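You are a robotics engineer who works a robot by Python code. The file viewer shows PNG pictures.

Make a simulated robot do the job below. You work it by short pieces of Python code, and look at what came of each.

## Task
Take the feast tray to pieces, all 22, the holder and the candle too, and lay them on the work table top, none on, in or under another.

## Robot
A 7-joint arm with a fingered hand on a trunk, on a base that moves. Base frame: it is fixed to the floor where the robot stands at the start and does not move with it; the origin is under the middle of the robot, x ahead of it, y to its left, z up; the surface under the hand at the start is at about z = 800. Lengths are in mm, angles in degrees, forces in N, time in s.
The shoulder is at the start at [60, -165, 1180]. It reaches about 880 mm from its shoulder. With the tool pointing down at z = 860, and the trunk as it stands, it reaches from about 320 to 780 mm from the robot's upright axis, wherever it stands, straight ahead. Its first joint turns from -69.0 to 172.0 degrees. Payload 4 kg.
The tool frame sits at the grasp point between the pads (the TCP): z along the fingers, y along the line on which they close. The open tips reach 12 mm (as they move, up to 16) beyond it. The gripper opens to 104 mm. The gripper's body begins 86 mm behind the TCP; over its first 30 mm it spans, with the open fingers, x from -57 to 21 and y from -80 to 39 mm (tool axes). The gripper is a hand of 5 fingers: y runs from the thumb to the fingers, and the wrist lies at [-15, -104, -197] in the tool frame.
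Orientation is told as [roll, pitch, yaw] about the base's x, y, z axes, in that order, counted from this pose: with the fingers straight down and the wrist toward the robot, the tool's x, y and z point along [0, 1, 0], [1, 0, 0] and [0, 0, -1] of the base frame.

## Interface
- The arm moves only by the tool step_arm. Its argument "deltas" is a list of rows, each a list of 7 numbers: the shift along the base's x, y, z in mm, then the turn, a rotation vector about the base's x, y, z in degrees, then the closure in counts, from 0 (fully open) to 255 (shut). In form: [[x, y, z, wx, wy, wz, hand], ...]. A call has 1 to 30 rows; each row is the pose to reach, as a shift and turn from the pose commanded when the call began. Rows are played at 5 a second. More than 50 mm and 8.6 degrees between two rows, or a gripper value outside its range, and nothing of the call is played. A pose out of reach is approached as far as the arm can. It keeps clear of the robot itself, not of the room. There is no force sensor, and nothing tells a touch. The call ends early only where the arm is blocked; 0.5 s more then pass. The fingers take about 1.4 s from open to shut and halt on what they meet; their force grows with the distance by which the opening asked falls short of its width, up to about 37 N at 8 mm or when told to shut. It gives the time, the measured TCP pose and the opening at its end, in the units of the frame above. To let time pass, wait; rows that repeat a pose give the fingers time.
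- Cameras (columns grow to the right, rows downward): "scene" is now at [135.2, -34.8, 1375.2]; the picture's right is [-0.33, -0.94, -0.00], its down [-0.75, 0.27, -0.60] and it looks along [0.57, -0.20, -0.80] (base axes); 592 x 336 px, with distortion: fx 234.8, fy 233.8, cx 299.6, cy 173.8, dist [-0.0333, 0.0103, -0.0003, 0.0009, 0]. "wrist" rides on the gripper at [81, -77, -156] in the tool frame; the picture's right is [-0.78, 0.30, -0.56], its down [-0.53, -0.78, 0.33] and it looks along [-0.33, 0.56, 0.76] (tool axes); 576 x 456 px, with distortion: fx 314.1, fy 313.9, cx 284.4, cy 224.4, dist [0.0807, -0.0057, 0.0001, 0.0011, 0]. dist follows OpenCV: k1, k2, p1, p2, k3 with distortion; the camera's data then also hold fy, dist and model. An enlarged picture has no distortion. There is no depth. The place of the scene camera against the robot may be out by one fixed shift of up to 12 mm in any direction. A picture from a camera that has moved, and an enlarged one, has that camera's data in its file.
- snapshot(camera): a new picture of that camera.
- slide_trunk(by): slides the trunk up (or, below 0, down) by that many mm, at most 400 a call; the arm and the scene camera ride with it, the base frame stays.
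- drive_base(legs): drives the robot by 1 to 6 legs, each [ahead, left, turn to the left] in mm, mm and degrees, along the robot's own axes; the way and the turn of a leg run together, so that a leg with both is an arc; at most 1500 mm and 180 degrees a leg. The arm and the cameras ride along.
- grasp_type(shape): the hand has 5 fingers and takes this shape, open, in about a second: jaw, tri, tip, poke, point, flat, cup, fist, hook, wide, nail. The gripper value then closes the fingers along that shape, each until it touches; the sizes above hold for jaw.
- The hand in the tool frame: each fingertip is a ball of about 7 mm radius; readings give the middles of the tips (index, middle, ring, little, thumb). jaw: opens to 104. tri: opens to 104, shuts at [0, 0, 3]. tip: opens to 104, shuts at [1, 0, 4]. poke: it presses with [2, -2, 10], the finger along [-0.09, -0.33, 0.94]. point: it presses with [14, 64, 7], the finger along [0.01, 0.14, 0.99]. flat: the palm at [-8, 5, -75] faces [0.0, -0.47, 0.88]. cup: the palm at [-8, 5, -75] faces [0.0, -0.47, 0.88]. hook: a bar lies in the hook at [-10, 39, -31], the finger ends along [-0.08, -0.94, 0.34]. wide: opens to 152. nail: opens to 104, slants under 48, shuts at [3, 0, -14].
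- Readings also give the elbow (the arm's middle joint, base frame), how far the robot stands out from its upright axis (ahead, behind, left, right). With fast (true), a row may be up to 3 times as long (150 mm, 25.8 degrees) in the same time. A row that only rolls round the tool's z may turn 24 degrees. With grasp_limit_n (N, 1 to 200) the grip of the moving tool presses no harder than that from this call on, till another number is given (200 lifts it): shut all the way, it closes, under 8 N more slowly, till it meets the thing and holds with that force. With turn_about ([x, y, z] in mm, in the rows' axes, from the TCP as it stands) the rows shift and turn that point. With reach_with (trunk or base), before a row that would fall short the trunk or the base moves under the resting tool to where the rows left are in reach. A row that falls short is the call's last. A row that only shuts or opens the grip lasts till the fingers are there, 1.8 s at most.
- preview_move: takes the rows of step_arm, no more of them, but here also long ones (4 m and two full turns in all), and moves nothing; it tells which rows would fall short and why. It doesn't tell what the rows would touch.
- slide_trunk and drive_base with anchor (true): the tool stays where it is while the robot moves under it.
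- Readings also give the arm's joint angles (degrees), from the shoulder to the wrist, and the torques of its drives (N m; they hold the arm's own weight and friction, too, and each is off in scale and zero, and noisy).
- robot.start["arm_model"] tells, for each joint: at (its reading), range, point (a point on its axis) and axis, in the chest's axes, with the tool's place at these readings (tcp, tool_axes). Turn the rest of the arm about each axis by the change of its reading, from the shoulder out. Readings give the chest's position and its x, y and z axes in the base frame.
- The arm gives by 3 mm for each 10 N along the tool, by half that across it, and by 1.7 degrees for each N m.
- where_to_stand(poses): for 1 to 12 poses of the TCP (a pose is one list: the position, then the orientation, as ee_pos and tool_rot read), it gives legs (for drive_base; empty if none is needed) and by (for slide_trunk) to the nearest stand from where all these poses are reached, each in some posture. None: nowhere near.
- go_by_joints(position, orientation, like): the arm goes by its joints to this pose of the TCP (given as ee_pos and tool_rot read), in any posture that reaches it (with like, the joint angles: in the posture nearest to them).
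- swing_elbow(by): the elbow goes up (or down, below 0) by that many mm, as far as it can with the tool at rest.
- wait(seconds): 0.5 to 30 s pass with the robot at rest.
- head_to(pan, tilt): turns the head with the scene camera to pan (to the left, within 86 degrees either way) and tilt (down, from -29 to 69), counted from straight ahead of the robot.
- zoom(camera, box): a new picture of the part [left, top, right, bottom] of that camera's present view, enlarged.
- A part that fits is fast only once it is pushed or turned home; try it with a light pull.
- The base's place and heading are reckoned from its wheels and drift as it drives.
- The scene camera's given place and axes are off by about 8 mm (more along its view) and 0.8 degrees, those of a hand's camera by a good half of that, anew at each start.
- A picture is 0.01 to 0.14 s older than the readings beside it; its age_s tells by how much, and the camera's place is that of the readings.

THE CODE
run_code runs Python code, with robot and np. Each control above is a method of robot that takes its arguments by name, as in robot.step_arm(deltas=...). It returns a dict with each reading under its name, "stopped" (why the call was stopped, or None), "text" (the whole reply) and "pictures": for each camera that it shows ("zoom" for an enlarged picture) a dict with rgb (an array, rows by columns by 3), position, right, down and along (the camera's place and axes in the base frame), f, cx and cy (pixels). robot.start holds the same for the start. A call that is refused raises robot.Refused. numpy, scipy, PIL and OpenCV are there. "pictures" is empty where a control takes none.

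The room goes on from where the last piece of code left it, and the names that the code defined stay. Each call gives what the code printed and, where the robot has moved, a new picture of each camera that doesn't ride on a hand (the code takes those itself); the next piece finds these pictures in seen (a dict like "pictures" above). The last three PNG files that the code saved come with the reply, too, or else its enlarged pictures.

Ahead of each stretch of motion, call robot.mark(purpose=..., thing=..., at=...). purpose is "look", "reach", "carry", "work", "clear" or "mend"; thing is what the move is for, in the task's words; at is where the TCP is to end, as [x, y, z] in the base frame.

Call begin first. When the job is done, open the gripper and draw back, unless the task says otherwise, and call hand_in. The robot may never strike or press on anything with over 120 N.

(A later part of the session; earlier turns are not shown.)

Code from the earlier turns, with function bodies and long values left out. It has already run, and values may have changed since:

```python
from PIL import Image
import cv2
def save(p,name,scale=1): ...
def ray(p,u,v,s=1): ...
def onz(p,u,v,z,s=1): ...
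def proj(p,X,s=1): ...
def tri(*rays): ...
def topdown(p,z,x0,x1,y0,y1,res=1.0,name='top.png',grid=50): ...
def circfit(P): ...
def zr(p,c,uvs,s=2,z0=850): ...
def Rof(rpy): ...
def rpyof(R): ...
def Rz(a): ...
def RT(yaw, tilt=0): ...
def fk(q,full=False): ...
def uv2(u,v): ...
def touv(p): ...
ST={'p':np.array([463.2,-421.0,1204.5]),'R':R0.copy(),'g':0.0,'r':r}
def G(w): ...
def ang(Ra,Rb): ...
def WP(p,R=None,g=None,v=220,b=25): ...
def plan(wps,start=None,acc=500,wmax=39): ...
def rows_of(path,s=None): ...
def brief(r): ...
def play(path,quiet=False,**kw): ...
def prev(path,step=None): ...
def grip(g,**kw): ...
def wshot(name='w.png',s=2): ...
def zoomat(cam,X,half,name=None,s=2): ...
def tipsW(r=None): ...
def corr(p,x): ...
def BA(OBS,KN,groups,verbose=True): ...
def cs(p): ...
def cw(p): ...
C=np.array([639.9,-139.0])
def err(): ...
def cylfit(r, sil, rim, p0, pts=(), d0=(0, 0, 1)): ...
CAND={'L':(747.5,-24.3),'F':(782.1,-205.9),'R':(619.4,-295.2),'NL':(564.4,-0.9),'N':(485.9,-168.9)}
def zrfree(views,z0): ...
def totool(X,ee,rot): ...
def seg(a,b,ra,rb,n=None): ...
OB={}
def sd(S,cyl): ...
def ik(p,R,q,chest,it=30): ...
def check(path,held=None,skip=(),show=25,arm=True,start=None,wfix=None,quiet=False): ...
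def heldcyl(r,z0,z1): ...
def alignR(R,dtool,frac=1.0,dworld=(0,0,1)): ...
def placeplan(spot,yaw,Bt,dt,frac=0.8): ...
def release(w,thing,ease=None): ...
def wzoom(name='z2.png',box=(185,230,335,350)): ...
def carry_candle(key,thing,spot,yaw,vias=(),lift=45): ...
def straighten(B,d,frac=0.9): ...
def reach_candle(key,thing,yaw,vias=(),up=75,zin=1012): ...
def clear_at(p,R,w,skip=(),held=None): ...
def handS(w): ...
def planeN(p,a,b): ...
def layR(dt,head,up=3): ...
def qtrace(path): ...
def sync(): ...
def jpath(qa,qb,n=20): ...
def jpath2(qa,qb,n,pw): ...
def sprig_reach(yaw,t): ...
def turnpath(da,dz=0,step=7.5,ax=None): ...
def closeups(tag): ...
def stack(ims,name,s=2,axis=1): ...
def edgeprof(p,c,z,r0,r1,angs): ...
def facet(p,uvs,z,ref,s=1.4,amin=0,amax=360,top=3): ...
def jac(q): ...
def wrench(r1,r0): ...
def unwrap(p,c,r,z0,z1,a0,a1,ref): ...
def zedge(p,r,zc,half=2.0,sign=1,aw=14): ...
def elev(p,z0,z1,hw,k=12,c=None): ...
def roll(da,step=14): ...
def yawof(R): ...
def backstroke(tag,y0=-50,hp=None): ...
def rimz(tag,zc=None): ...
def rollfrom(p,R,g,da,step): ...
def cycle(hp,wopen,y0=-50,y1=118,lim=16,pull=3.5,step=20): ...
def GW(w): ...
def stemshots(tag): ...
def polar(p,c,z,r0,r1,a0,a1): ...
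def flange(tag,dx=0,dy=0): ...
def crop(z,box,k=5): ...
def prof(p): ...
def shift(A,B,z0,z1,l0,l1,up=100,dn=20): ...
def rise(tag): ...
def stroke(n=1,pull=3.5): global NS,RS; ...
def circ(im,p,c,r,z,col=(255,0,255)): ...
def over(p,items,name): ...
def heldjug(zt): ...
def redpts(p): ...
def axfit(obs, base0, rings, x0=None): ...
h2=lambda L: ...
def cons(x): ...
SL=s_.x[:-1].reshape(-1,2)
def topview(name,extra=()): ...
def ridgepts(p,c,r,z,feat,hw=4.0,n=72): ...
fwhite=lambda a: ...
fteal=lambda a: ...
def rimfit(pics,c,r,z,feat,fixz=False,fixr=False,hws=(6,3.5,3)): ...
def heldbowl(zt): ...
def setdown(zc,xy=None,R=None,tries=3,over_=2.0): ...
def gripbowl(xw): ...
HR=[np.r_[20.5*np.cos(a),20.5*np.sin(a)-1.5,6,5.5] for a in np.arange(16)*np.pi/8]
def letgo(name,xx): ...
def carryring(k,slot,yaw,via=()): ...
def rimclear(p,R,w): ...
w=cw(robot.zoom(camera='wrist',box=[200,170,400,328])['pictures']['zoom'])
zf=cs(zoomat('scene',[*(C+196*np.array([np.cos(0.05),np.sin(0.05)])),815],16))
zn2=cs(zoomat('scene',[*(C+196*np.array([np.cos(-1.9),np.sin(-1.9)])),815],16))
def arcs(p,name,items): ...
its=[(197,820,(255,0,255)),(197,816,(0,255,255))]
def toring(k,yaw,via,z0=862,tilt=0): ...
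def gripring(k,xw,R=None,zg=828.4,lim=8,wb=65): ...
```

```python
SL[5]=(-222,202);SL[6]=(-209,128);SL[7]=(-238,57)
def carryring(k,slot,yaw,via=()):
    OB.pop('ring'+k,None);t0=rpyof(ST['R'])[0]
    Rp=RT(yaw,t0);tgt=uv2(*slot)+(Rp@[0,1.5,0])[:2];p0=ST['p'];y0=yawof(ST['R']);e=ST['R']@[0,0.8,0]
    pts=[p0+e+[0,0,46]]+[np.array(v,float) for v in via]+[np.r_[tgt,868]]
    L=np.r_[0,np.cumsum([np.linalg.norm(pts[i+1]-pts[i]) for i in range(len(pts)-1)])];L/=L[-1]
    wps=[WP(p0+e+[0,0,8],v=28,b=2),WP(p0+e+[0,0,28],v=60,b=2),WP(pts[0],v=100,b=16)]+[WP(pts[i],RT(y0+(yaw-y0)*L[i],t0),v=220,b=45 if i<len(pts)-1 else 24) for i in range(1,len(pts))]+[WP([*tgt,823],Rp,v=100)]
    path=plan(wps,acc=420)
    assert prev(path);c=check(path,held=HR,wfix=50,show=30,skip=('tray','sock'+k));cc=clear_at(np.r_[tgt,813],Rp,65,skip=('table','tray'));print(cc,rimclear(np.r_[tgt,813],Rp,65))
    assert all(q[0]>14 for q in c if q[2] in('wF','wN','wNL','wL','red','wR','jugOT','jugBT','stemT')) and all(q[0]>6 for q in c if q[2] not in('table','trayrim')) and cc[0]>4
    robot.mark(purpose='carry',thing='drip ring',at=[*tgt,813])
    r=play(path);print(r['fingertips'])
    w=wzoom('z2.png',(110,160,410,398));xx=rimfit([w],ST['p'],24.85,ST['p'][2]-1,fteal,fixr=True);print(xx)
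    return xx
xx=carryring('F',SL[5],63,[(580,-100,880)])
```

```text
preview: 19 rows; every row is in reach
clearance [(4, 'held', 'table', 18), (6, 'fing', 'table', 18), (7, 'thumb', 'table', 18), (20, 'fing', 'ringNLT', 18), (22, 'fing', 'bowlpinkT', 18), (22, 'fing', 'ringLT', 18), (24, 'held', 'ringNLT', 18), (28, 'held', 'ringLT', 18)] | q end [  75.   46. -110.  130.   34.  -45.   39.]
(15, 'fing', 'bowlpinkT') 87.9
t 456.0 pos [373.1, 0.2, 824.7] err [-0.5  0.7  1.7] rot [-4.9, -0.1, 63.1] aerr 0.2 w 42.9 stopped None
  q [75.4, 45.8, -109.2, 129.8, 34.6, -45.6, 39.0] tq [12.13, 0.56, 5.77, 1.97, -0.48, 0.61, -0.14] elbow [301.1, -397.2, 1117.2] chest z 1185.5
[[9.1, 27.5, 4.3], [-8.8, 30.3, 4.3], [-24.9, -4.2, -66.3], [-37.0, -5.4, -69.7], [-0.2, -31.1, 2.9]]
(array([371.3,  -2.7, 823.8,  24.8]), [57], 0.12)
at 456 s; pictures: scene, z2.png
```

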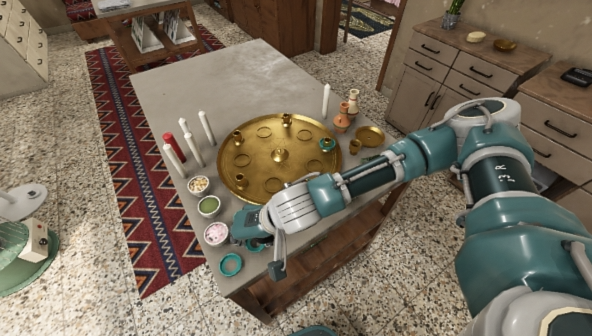

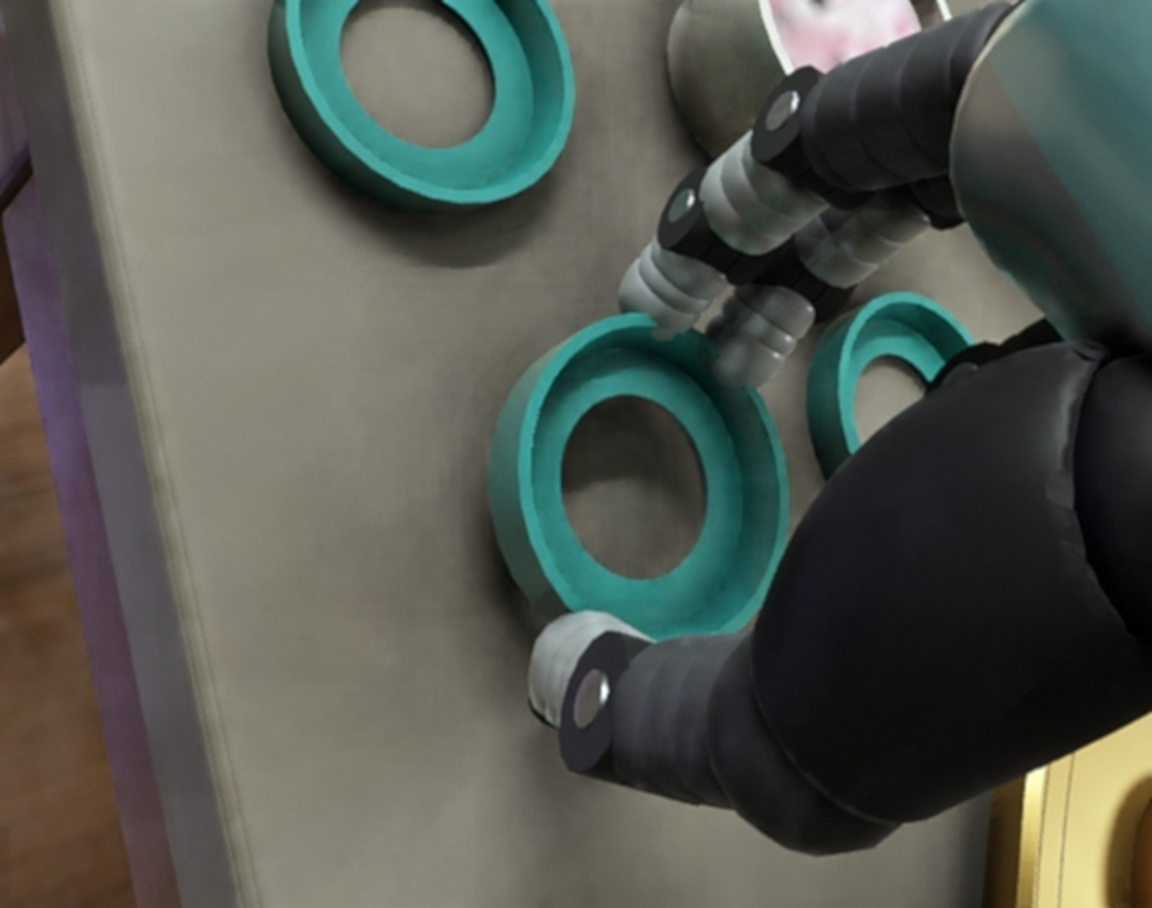

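```python
assert setdown(813.0)
w=wzoom('z1.png',(110,160,410,398));xx=rimfit([w],ST['p'],24.85,ST['p'][2]+2,fteal,fixr=True);print(xx)
letgo('ringF',xx)
CAND['R']=(618.5,-295.5)
xw=toring('R',10,[(440,-60,884),(570,-235,884)])
```

```text
t 456.9 pos [373.7, 0.8, 813.4] err [0.1 1.3 2.4] rot [-5.0, -0.1, 63.2] aerr 0.2 w 43.6 stopped None
  q [73.8, 45.6, -109.4, 128.6, 33.0, -44.8, 39.0] tq [10.58, 1.18, 5.13, 1.72, -0.49, 0.45, -0.12] elbow [301.7, -396.9, 1106.1] chest z 1185.6
  fz -2.3 ez 2.4
t 457.4 pos [374.2, 1.2, 813.0] err [0.6 1.7 4. ] rot [-4.8, -0.3, 63.4] aerr 0.5 w 43.5 stopped None
  q [73.8, 45.6, -109.4, 128.2, 33.3, -44.3, 38.7] tq [10.05, 1.84, 3.31, 0.28, -0.31, -0.25, -0.27] elbow [301.7, -396.9, 1106.1] chest z 1185.4
  fz -6.8 ez 4.0
(array([371.1,  -2.2, 813. ,  24.8]), [55], 0.06)
preview: 14 rows; every row is in reach
clearance [(-2, 'fing', 'table', 0), (-1, 'thumb', 'table', 0), (3, 'thumb', 'ringFT', 0), (7, 'fing', 'ringR', 13), (7, 'thumb', 'ringR', 13), (10, 'fing', 'ringFT', 0), (10, 'fing', 'tray', 13), (10, 'thumb', 'tray', 13), (13, 'thumb', 'trayrim', 13), (13, 'tuck', 'sockR', 13)] | q end [  83.   59. -108.   85.   69.  -32.   31.]
[(19, 'tuck', 'jugOT', 13)]
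t 461.5 pos [617.5, -294.9, 868.5] err [-1.   0.6  0.5] rot [0.1, 0.1, 10.4] aerr 0.4 w 70.4 stopped None
  q [86.2, 61.2, -105.2, 89.5, 69.7, -37.4, 29.7] tq [13.96, 0.41, 7.47, -0.48, -0.48, 0.67, -0.05] elbow [241.7, -454.9, 1170.3] chest z 1188.2
(array([ 619.5, -296.2,  828.5,   24.7]), [72], 0.04) (array([ 619.9, -296.5,  827.7,   24.8]), [72], 0.04)
at 462 s; pictures: scene, z1.png, z2.png
```

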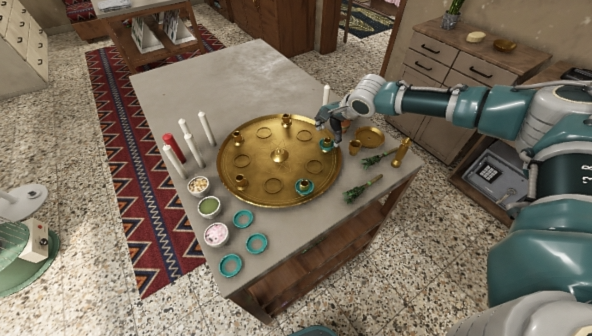

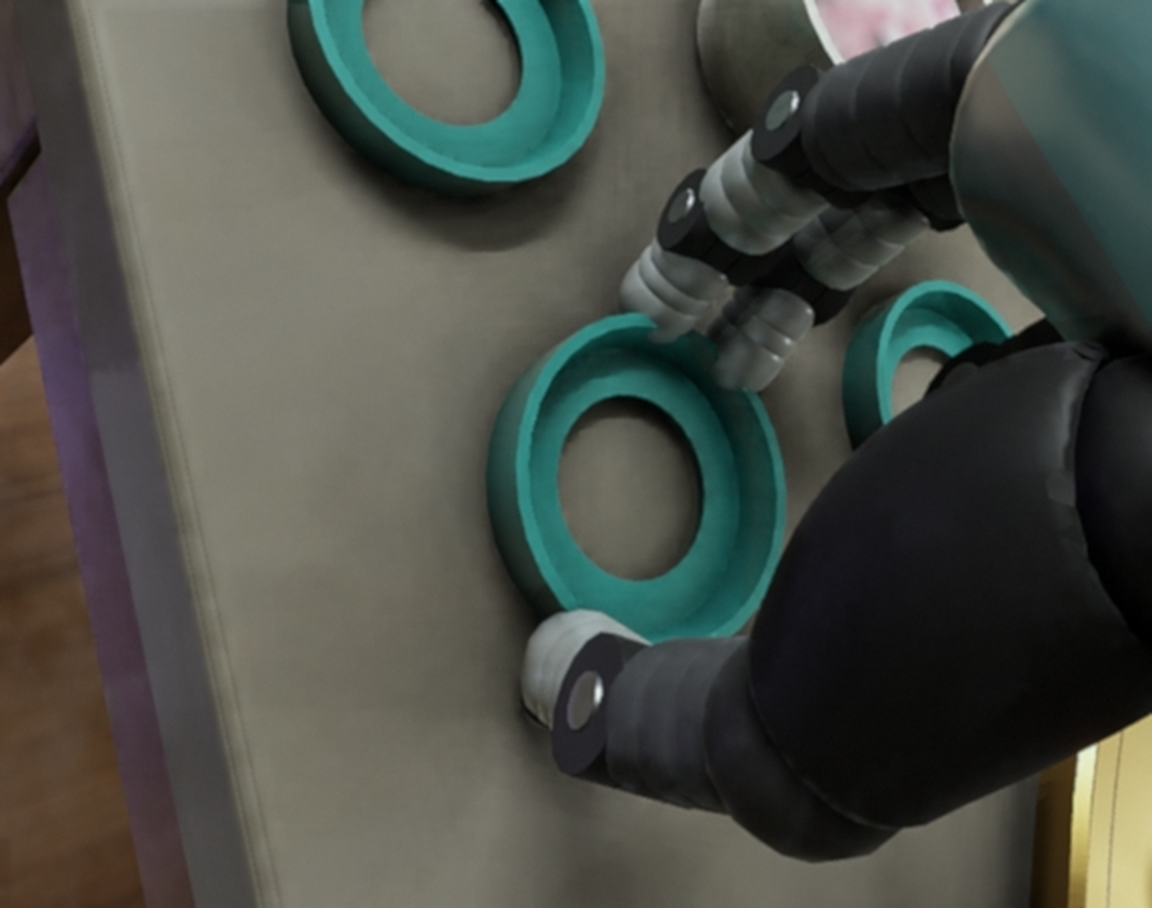

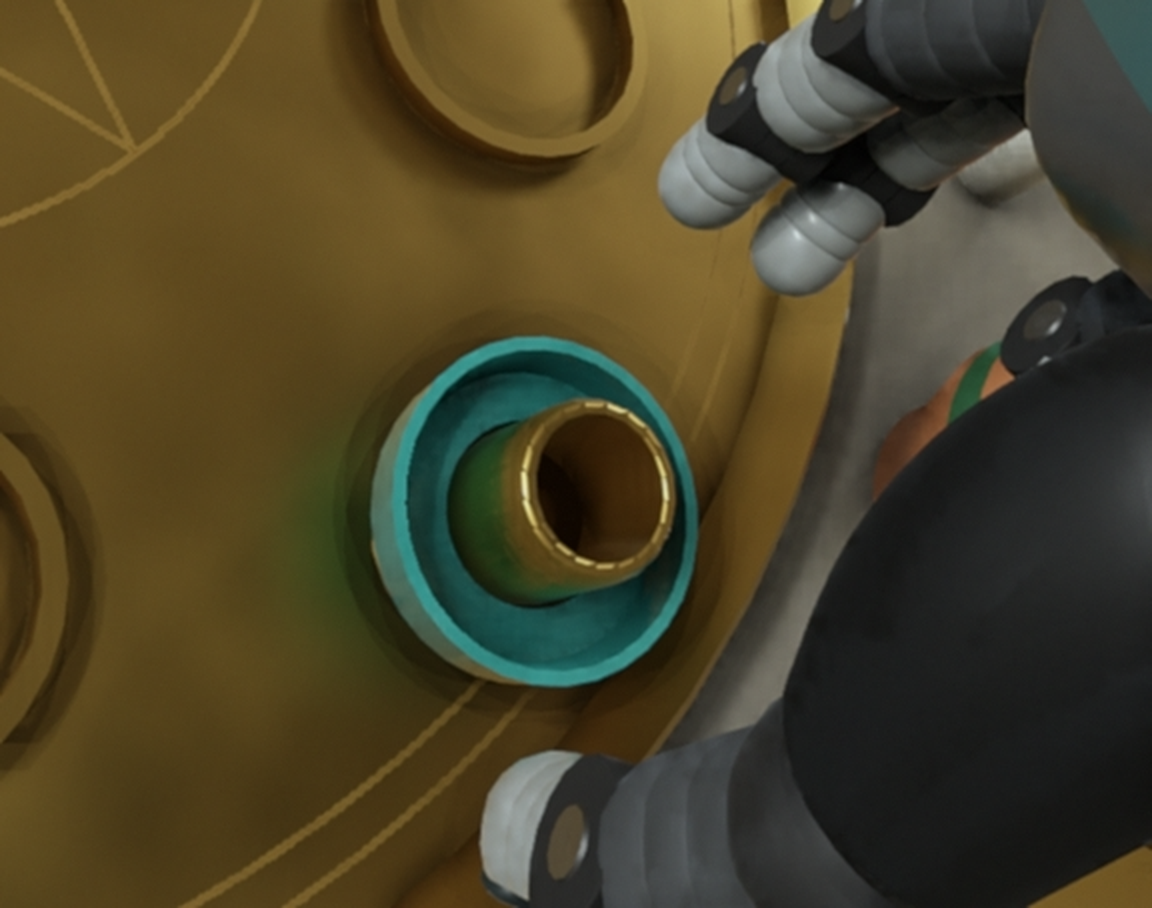

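```python
for y in (10,20,30,40,50,60): print(y,clear_at(np.r_[uv2(*SL[6]),813],RT(y),65,skip=('table','tray')),rimclear(np.r_[uv2(*SL[6]),813],RT(y),65))
r,xg=gripring('R',np.array([619.7,-296.4]),zg=828.2)
best=max((20,30,40,50,60),key=lambda y:min(clear_at(np.r_[uv2(*SL[6]),813],RT(y),65,skip=('table','tray'))[0],rimclear(np.r_[uv2(*SL[6]),813],RT(y),65)));print(best)
xx=carryring('R',SL[6],best,[(520,-175,882)])
```

```text
10 (38, 'fing', 'ringLT') -2.0
20 (32, 'fing', 'ringLT') 0.6
30 (28, 'fing', 'ringLT') 4.6
40 (25, 'fing', 'ringLT') 9.7
50 (24, 'fing', 'ringLT') 15.8
60 (20, 'fing', 'ringFT') 22.5
clearance [(4, 'thumb', 'ringR', 3), (9, 'fing', 'ringR', 3), (9, 'fing', 'tray', 3), (9, 'thumb', 'tray', 3), (12, 'fing', 'table', 3), (12, 'thumb', 'table', 3), (13, 'thumb', 'sockR', 3), (13, 'thumb', 'trayrim', 3), (13, 'tuck', 'sockR', 3), (17, 'tuck', 'jugOT', 3)] | q end [  81.   59. -106.   85.   68.  -32.   31.]
preview: 4 rows; every row is in reach
t 464.4 pos [620.5, -296.0, 828.1] err [-0.8  0.4 -0.1] rot [0.0, 0.1, 10.4] aerr 0.4 w 44.9 stopped None
  q [83.9, 58.9, -108.4, 86.0, 67.9, -32.1, 31.5] tq [13.32, 1.3, 6.39, -0.7, -0.39, 0.28, -0.1] elbow [249.5, -446.5, 1158.4] chest z 1184.0
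[[9.1, 29.8, 3.8], [-8.2, 30.7, 4.1], [-24.4, -7.2, -60.3], [-34.7, -7.4, -65.9], [-0.1, -29.4, 2.3]]
(array([ 617.8, -296. ,  829.1,   24.8]), [60], 0.12)
60
preview: 15 rows; every row is in reach
clearance [(6, 'held', 'table', 14), (7, 'fing', 'table', 14), (7, 'thumb', 'table', 14), (17, 'tuck', 'jugOT', 0), (21, 'held', 'sockN', 9), (22, 'fing', 'ringFT', 14), (24, 'held', 'ringFT', 14), (24, 'thumb', 'sockN', 8)] | q end [  80.   57. -112.  124.   54.  -33.   21.]
(20, 'fing', 'ringFT') 22.4
t 467.9 pos [405.1, -67.4, 823.2] err [-0.4  1.2  0.2] rot [0.0, 0.0, 60.3] aerr 0.3 w 44.7 stopped None
  q [78.5, 57.0, -110.2, 123.9, 53.8, -33.8, 20.5] tq [11.73, 1.77, 6.0, 1.42, -0.27, 0.82, -0.13] elbow [254.4, -439.0, 1142.3] chest z 1188.5
[[9.1, 29.8, 3.8], [-8.2, 30.7, 4.1], [-24.5, -5.2, -66.2], [-37.6, -6.4, -70.9], [-0.1, -29.4, 2.3]]
(array([401.1, -70.5, 824.9,  24.8]), [68], 0.14)
at 468 s; pictures: scene, z1.png, z2.png
```

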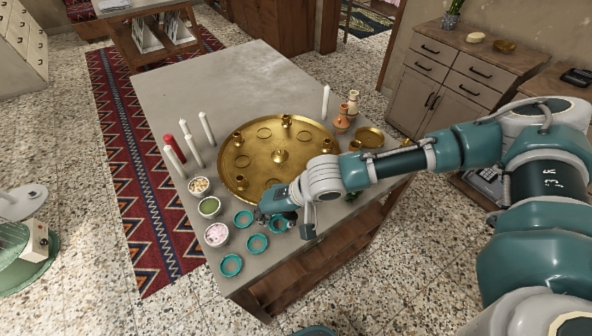

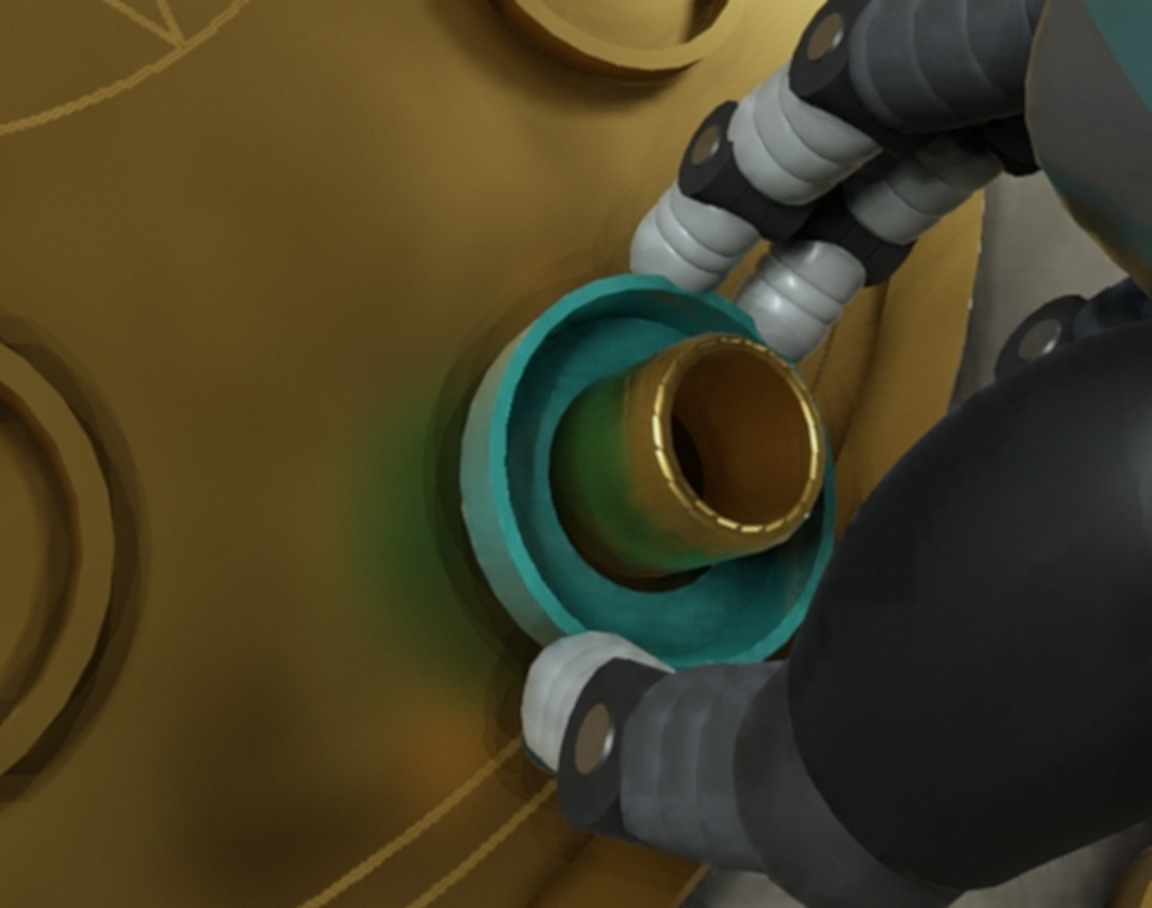

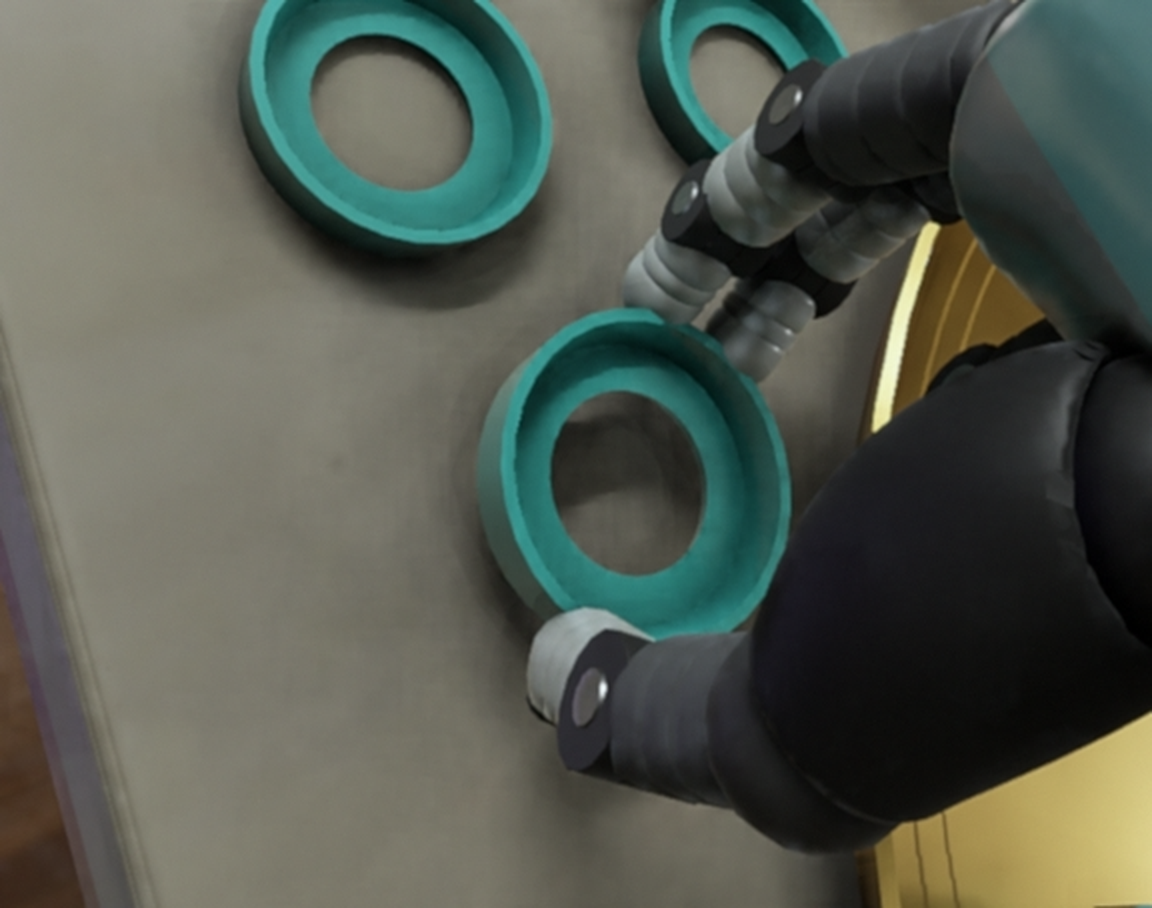

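```python
def setdown(zc,over_=2.0):
    r0=ST['r'];xy=ST['p'][:2]
    r=play(plan([WP([*xy,zc+3.5],v=45,b=2),WP([*xy,zc-over_],v=20)]))
    for i in range(3):
        fz=wrench(r,r0)[0][2];ez=err()[2];print('  fz',fz,'ez',round(ez,1))
        if (fz<-1.8 and ez>1.5) or ez>2.6 or fz<-3.5: return True
        r=play(plan([WP(ST['p']+[0,0,-2],v=15)]))
    return False
assert setdown(812.6)
w=wzoom('z1.png',(110,160,410,398));xx=rimfit([w],ST['p'],24.85,ST['p'][2]+2,fteal,fixr=True);print(xx)
letgo('ringR',xx)
for y in (45,55,65,80,100,115,125): print(y,clear_at(np.r_[uv2(*SL[7]),813],RT(y),65,skip=('table','tray','ringN','sockN')),rimclear(np.r_[uv2(*SL[7]),813],RT(y),65),rimclear(np.r_[CAND['N'],828.4],RT(y),65))
CAND['N']=(485.0,-170.0)
xw=toring('N',76,[(440,-112,880)],z0=858)
```

```text
t 468.9 pos [405.5, -68.0, 811.9] err [-0.   0.6  1.3] rot [-0.1, 0.0, 60.2] aerr 0.2 w 44.7 stopped None
  q [76.7, 56.7, -110.3, 122.6, 52.1, -32.8, 20.7] tq [10.64, 1.03, 6.04, 1.94, -0.38, 0.61, -0.04] elbow [254.3, -441.2, 1138.0] chest z 1188.5
  fz -0.8 ez 1.3
t 469.3 pos [405.6, -67.6, 811.8] err [0.1 1.  3.2] rot [-0.1, 0.0, 60.3] aerr 0.3 w 44.7 stopped None
  q [76.7, 56.5, -110.2, 122.5, 52.1, -32.8, 20.7] tq [10.61, 0.85, 5.23, 1.14, -0.26, 0.49, -0.14] elbow [256.1, -439.5, 1135.9] chest z 1188.6
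  fz -3.3 ez 3.2
(array([401.5, -70.4, 812.7,  24.8]), [68], 0.1)
45 (10, 'fing', 'ringRT') 3.2 -2.2
55 (5, 'fing', 'ringRT') 8.0 0.3
65 (2, 'fing', 'ringRT') 13.9 4.1
80 (2, 'fing', 'ringRT') 23.9 11.5
100 (1, 'fing', 'ringRT') 35.0 17.9
115 (5, 'fing', 'ringRT') 23.5 9.1
125 (10, 'fing', 'ringRT') 16.1 4.2
preview: 8 rows; every row is in reach
clearance [(-1, 'fing', 'table', 0), (-1, 'thumb', 'table', 0), (2, 'thumb', 'ringRT', 0), (7, 'fing', 'ringN', 7), (8, 'thumb', 'ringN', 7), (8, 'thumb', 'trayrim', 7), (10, 'fing', 'tray', 7), (10, 'thumb', 'tray', 7), (11, 'fing', 'ringRT', 0), (13, 'tuck', 'sockN', 7)] | q end [  82.   61. -108.   99.  115.  -39.  -56.]
[]
Traceback (most recent call last):
  File "code160", line 15, in <module>
    xw=toring('N',76,[(440,-112,880)],z0=858)
  File "code155", line 12, in toring
    assert all(q[0]>14 for q in tall) and all(q[0]>2 for q in c if q[2] not in('table','trayrim'))
           ^^^^^^^^^^^^^^^^^^^^^^^^^^^^^^^^^^^^^^^^^^^^^^^^^^^^^^^^^^^^^^^^^^^^^^^^^^^^^^^^^^^^^^^
AssertionError
at 470 s; pictures: scene, z1.png
```

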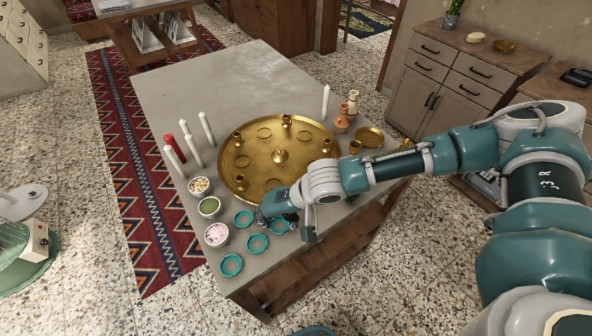

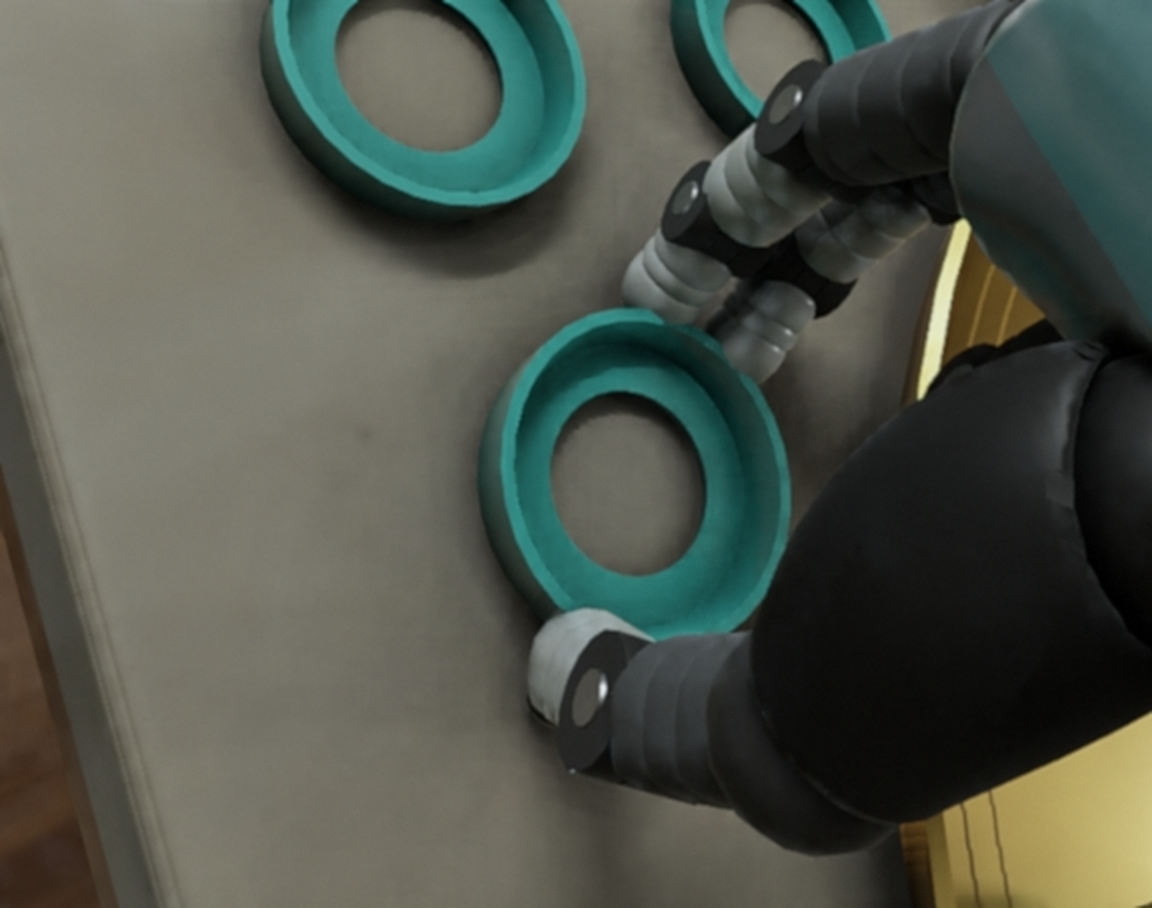

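```python
print(ST['r']['fingertips'])
keep=OB['ringRT'];OB['ringRT']=[(keep[0][0],keep[0][1],24.5,802,813)]
xw=toring('N',76,[(440,-112,880)],z0=858)
OB['ringRT']=keep
SL[7]=(-239,47)
for y in (55,65,76,100): print(y,clear_at(np.r_[uv2(*SL[7]),813],RT(y),65,skip=('table','tray','ringN','sockN')),rimclear(np.r_[uv2(*SL[7]),813],RT(y),65))
```

```text
[[9.2, 31.0, 4.1], [-9.5, 31.0, 4.0], [-24.5, -5.2, -66.2], [-37.6, -6.4, -70.9], [-0.7, -33.1, 3.0]]
preview: 8 rows; every row is in reach
clearance [(-1, 'fing', 'table', 0), (-1, 'thumb', 'table', 0), (4, 'thumb', 'ringRT', 0), (7, 'fing', 'ringN', 7), (8, 'thumb', 'ringN', 7), (8, 'thumb', 'trayrim', 7), (10, 'fing', 'tray', 7), (10, 'thumb', 'tray', 7), (12, 'fing', 'ringRT', 0), (13, 'tuck', 'sockN', 7)] | q end [  82.   61. -108.   99.  115.  -39.  -56.]
[]
t 472.1 pos [483.5, -168.6, 869.7] err [-1.5  1.4  1.7] rot [0.0, -0.2, 76.3] aerr 0.4 w 72.6 stopped None
  q [85.5, 62.8, -104.9, 103.5, 112.5, -44.1, -50.5] tq [13.05, 1.1, 6.84, 0.29, 0.12, 0.51, -0.07] elbow [229.3, -456.8, 1172.0] chest z 1188.0
(array([ 484.6, -173.2,  828.5,   24.8]), [72], 0.05) (array([ 484.9, -173.1,  827.9,   24.8]), [72], 0.04)
55 (15, 'fing', 'ringRT') 5.7
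65 (11, 'fing', 'ringRT') 11.3
76 (11, 'fing', 'ringRT') 18.4
100 (10, 'fing', 'ringRT') 35.8
at 472 s; pictures: scene, z2.png
```

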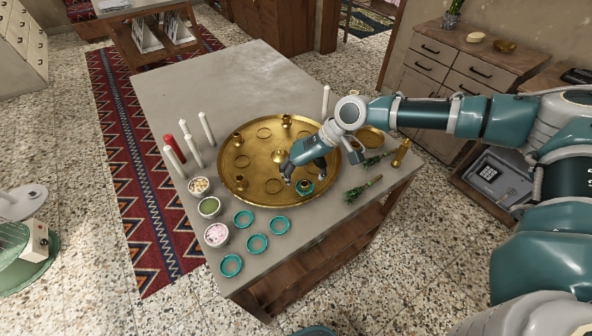

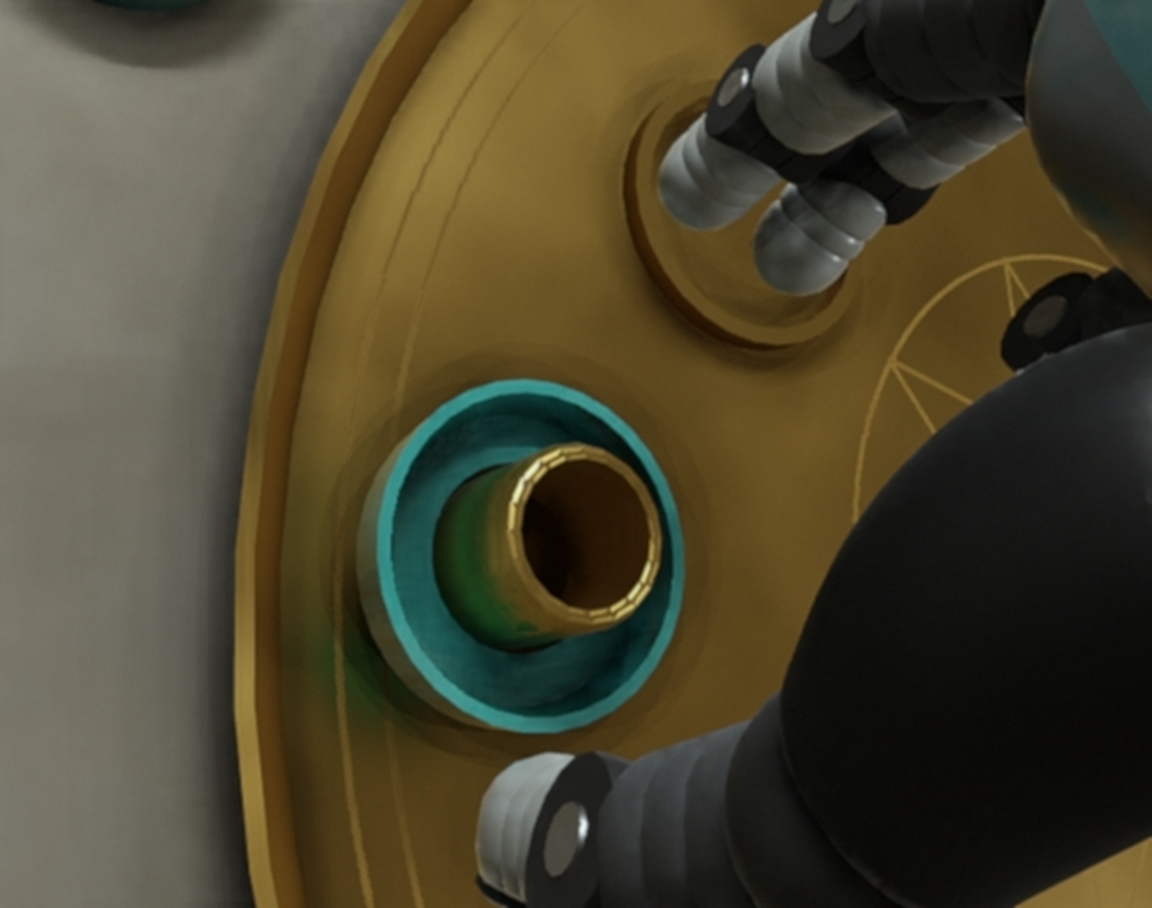

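```python
r,xg=gripring('N',np.array([484.8,-173.1]),zg=828.2)
xx=carryring('N',SL[7],76)
zs=cs(zoomat('scene',[*uv2(*SL[7]),815],35,'z.png'))
```

```text
clearance [(5, 'thumb', 'ringN', 3), (8, 'fing', 'ringN', 3), (8, 'thumb', 'trayrim', 3), (9, 'fing', 'tray', 3), (9, 'thumb', 'tray', 3), (12, 'fing', 'table', 3), (12, 'thumb', 'table', 3), (13, 'tuck', 'sockN', 3), (14, 'thumb', 'sockN', 3), (17, 'fing', 'sockN', 3)] | q end [  80.   61. -106.   99.  114.  -40.  -56.]
preview: 4 rows; every row is in reach
t 474.8 pos [485.0, -172.4, 828.1] err [-0.7  0.1 -0.1] rot [0.1, 0.0, 76.3] aerr 0.3 w 47.2 stopped None
  q [81.0, 61.0, -106.3, 99.7, 113.3, -40.1, -55.1] tq [12.64, 1.36, 6.84, 0.15, 0.16, 0.37, -0.12] elbow [239.8, -455.0, 1156.2] chest z 1188.5
[[8.8, 32.2, 4.3], [-9.0, 33.6, 4.3], [-25.6, -6.5, -57.8], [-35.3, -8.4, -62.9], [-0.7, -28.5, 2.8]]
(array([ 486.5, -173.2,  827.8,   24.8]), [59], 0.11)
preview: 10 rows; every row is in reach
clearance [(6, 'held', 'table', 9), (7, 'fing', 'table', 9), (7, 'thumb', 'table', 9), (19, 'fing', 'ringRT', 9)] | q end [  82.   69. -112.  117.   99.  -33.  -42.]
(9, 'fing', 'ringRT') 18.2
t 477.1 pos [395.8, -153.6, 825.0] err [-1.5  0.8  2. ] rot [0.2, 0.0, 76.3] aerr 0.4 w 46.6 stopped None
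  q [87.4, 68.9, -116.9, 118.7, 99.2, -32.9, -40.1] tq [10.31, 0.79, 6.25, 1.11, 0.04, 0.62, -0.12] elbow [199.9, -472.7, 1162.1] chest z 1178.3
[[8.0, 31.1, 3.3], [-8.7, 33.6, 4.5], [-25.0, -4.5, -65.7], [-37.1, -5.4, -69.8], [-0.7, -28.5, 2.8]]
(array([ 397. , -152.9,  823. ,   24.8]), [56], 0.08)
at 477 s; pictures: scene, z1.png, z2.png, z.png
```

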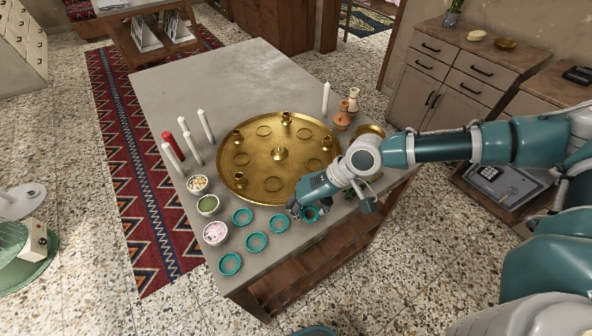

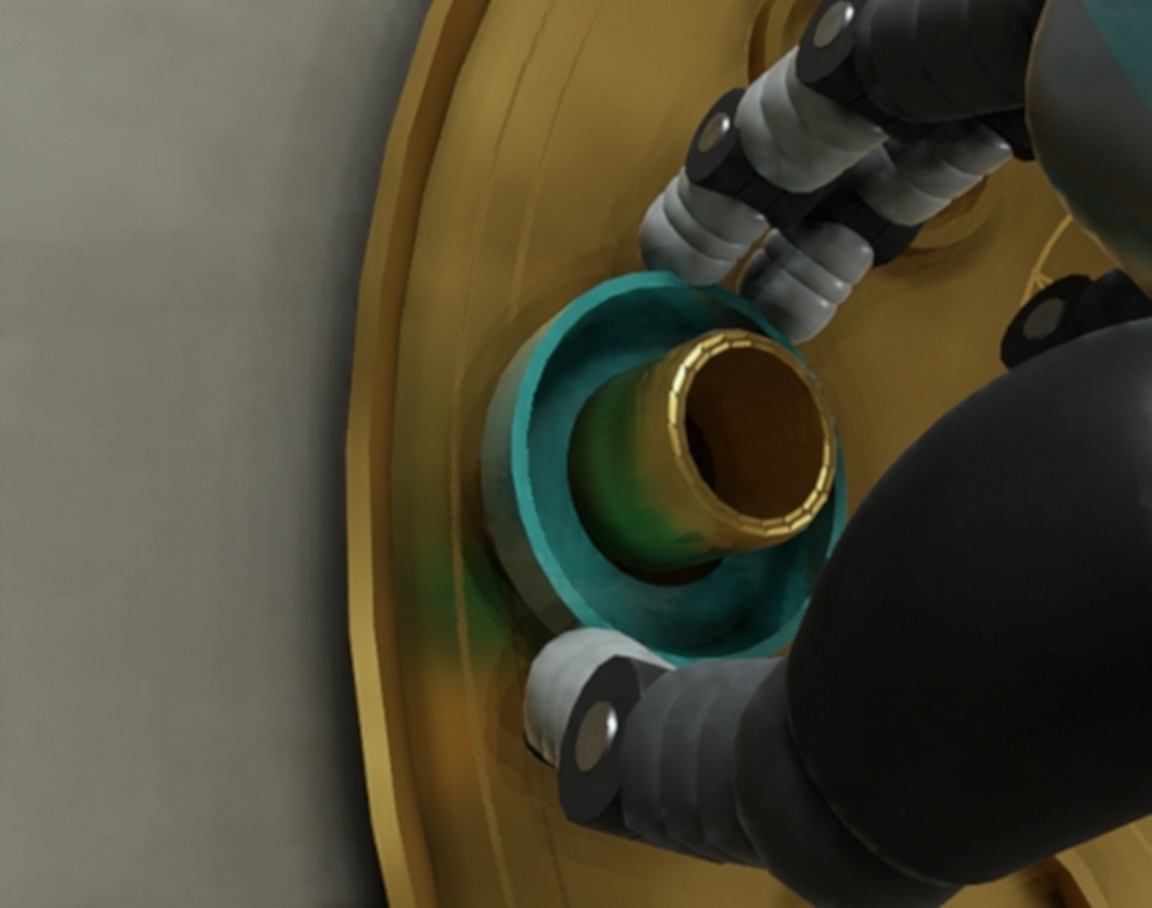

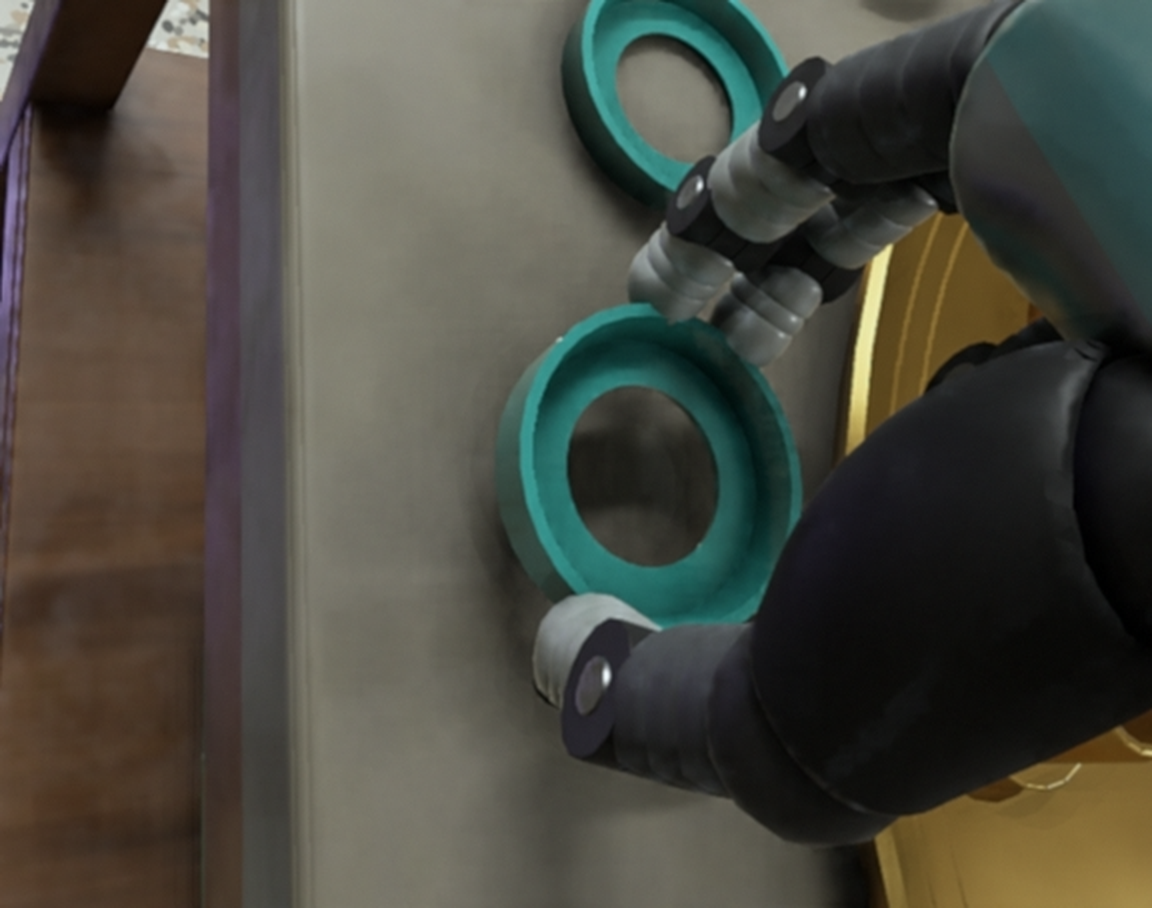

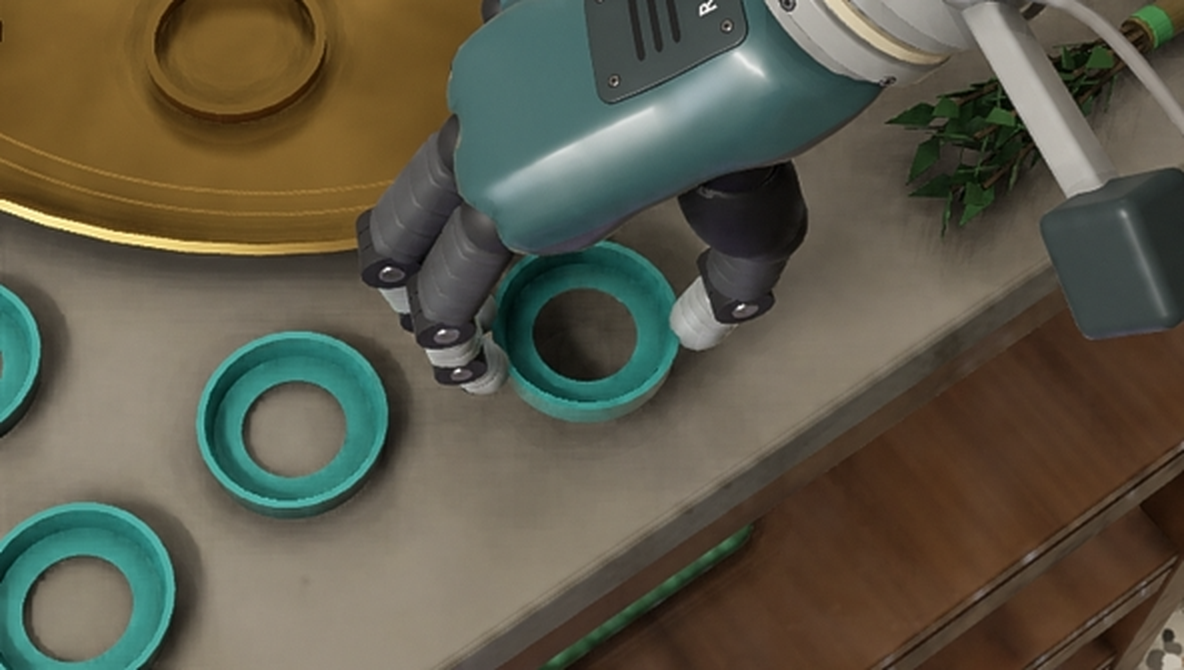

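```python
assert setdown(812.3)
w=wzoom('z1.png',(110,160,410,398));xx=rimfit([w],ST['p'],24.85,ST['p'][2]+2,fteal,fixr=True);print(xx)
robot.mark(purpose='clear',thing='drip ring',at=[400,-400,1130])
play([(ST['p']+[0,0,3],ST['R'],G(65))]*1);print(ST['r']['fingertips'])
OB['ringNT']=[(xx[0][0],xx[0][1],25.5,802,813)]
w=wzoom('z2.png',(110,160,410,398))
```

```text
t 477.9 pos [396.4, -154.4, 811.9] err [-0.9  0.   1.6] rot [0.1, -0.1, 76.2] aerr 0.2 w 46.7 stopped None
  q [85.6, 68.3, -117.1, 117.4, 99.1, -31.5, -41.2] tq [8.52, 0.14, 5.41, 0.31, -0.12, 0.54, -0.18] elbow [200.9, -474.5, 1160.2] chest z 1178.3
  fz -5.1 ez 1.6
(array([ 396.1, -154.5,  812. ,   24.8]), [60], 0.1)
t 478.6 pos [396.7, -154.5, 813.2] err [-0.6 -0.1 -0.1] rot [0.1, 0.0, 76.2] aerr 0.2 w 49.4 stopped None
  q [85.8, 68.3, -116.9, 117.6, 99.0, -31.7, -41.0] tq [10.34, 0.22, 6.18, 0.93, 0.09, 0.52, -0.12] elbow [204.4, -473.0, 1161.3] chest z 1178.2
[[8.7, 33.4, 4.1], [-8.5, 34.4, 4.0], [-25.0, -4.5, -65.7], [-37.1, -5.4, -69.8], [-0.2, -30.2, 2.5]]
at 479 s; pictures: scene, z1.png, z2.png
```

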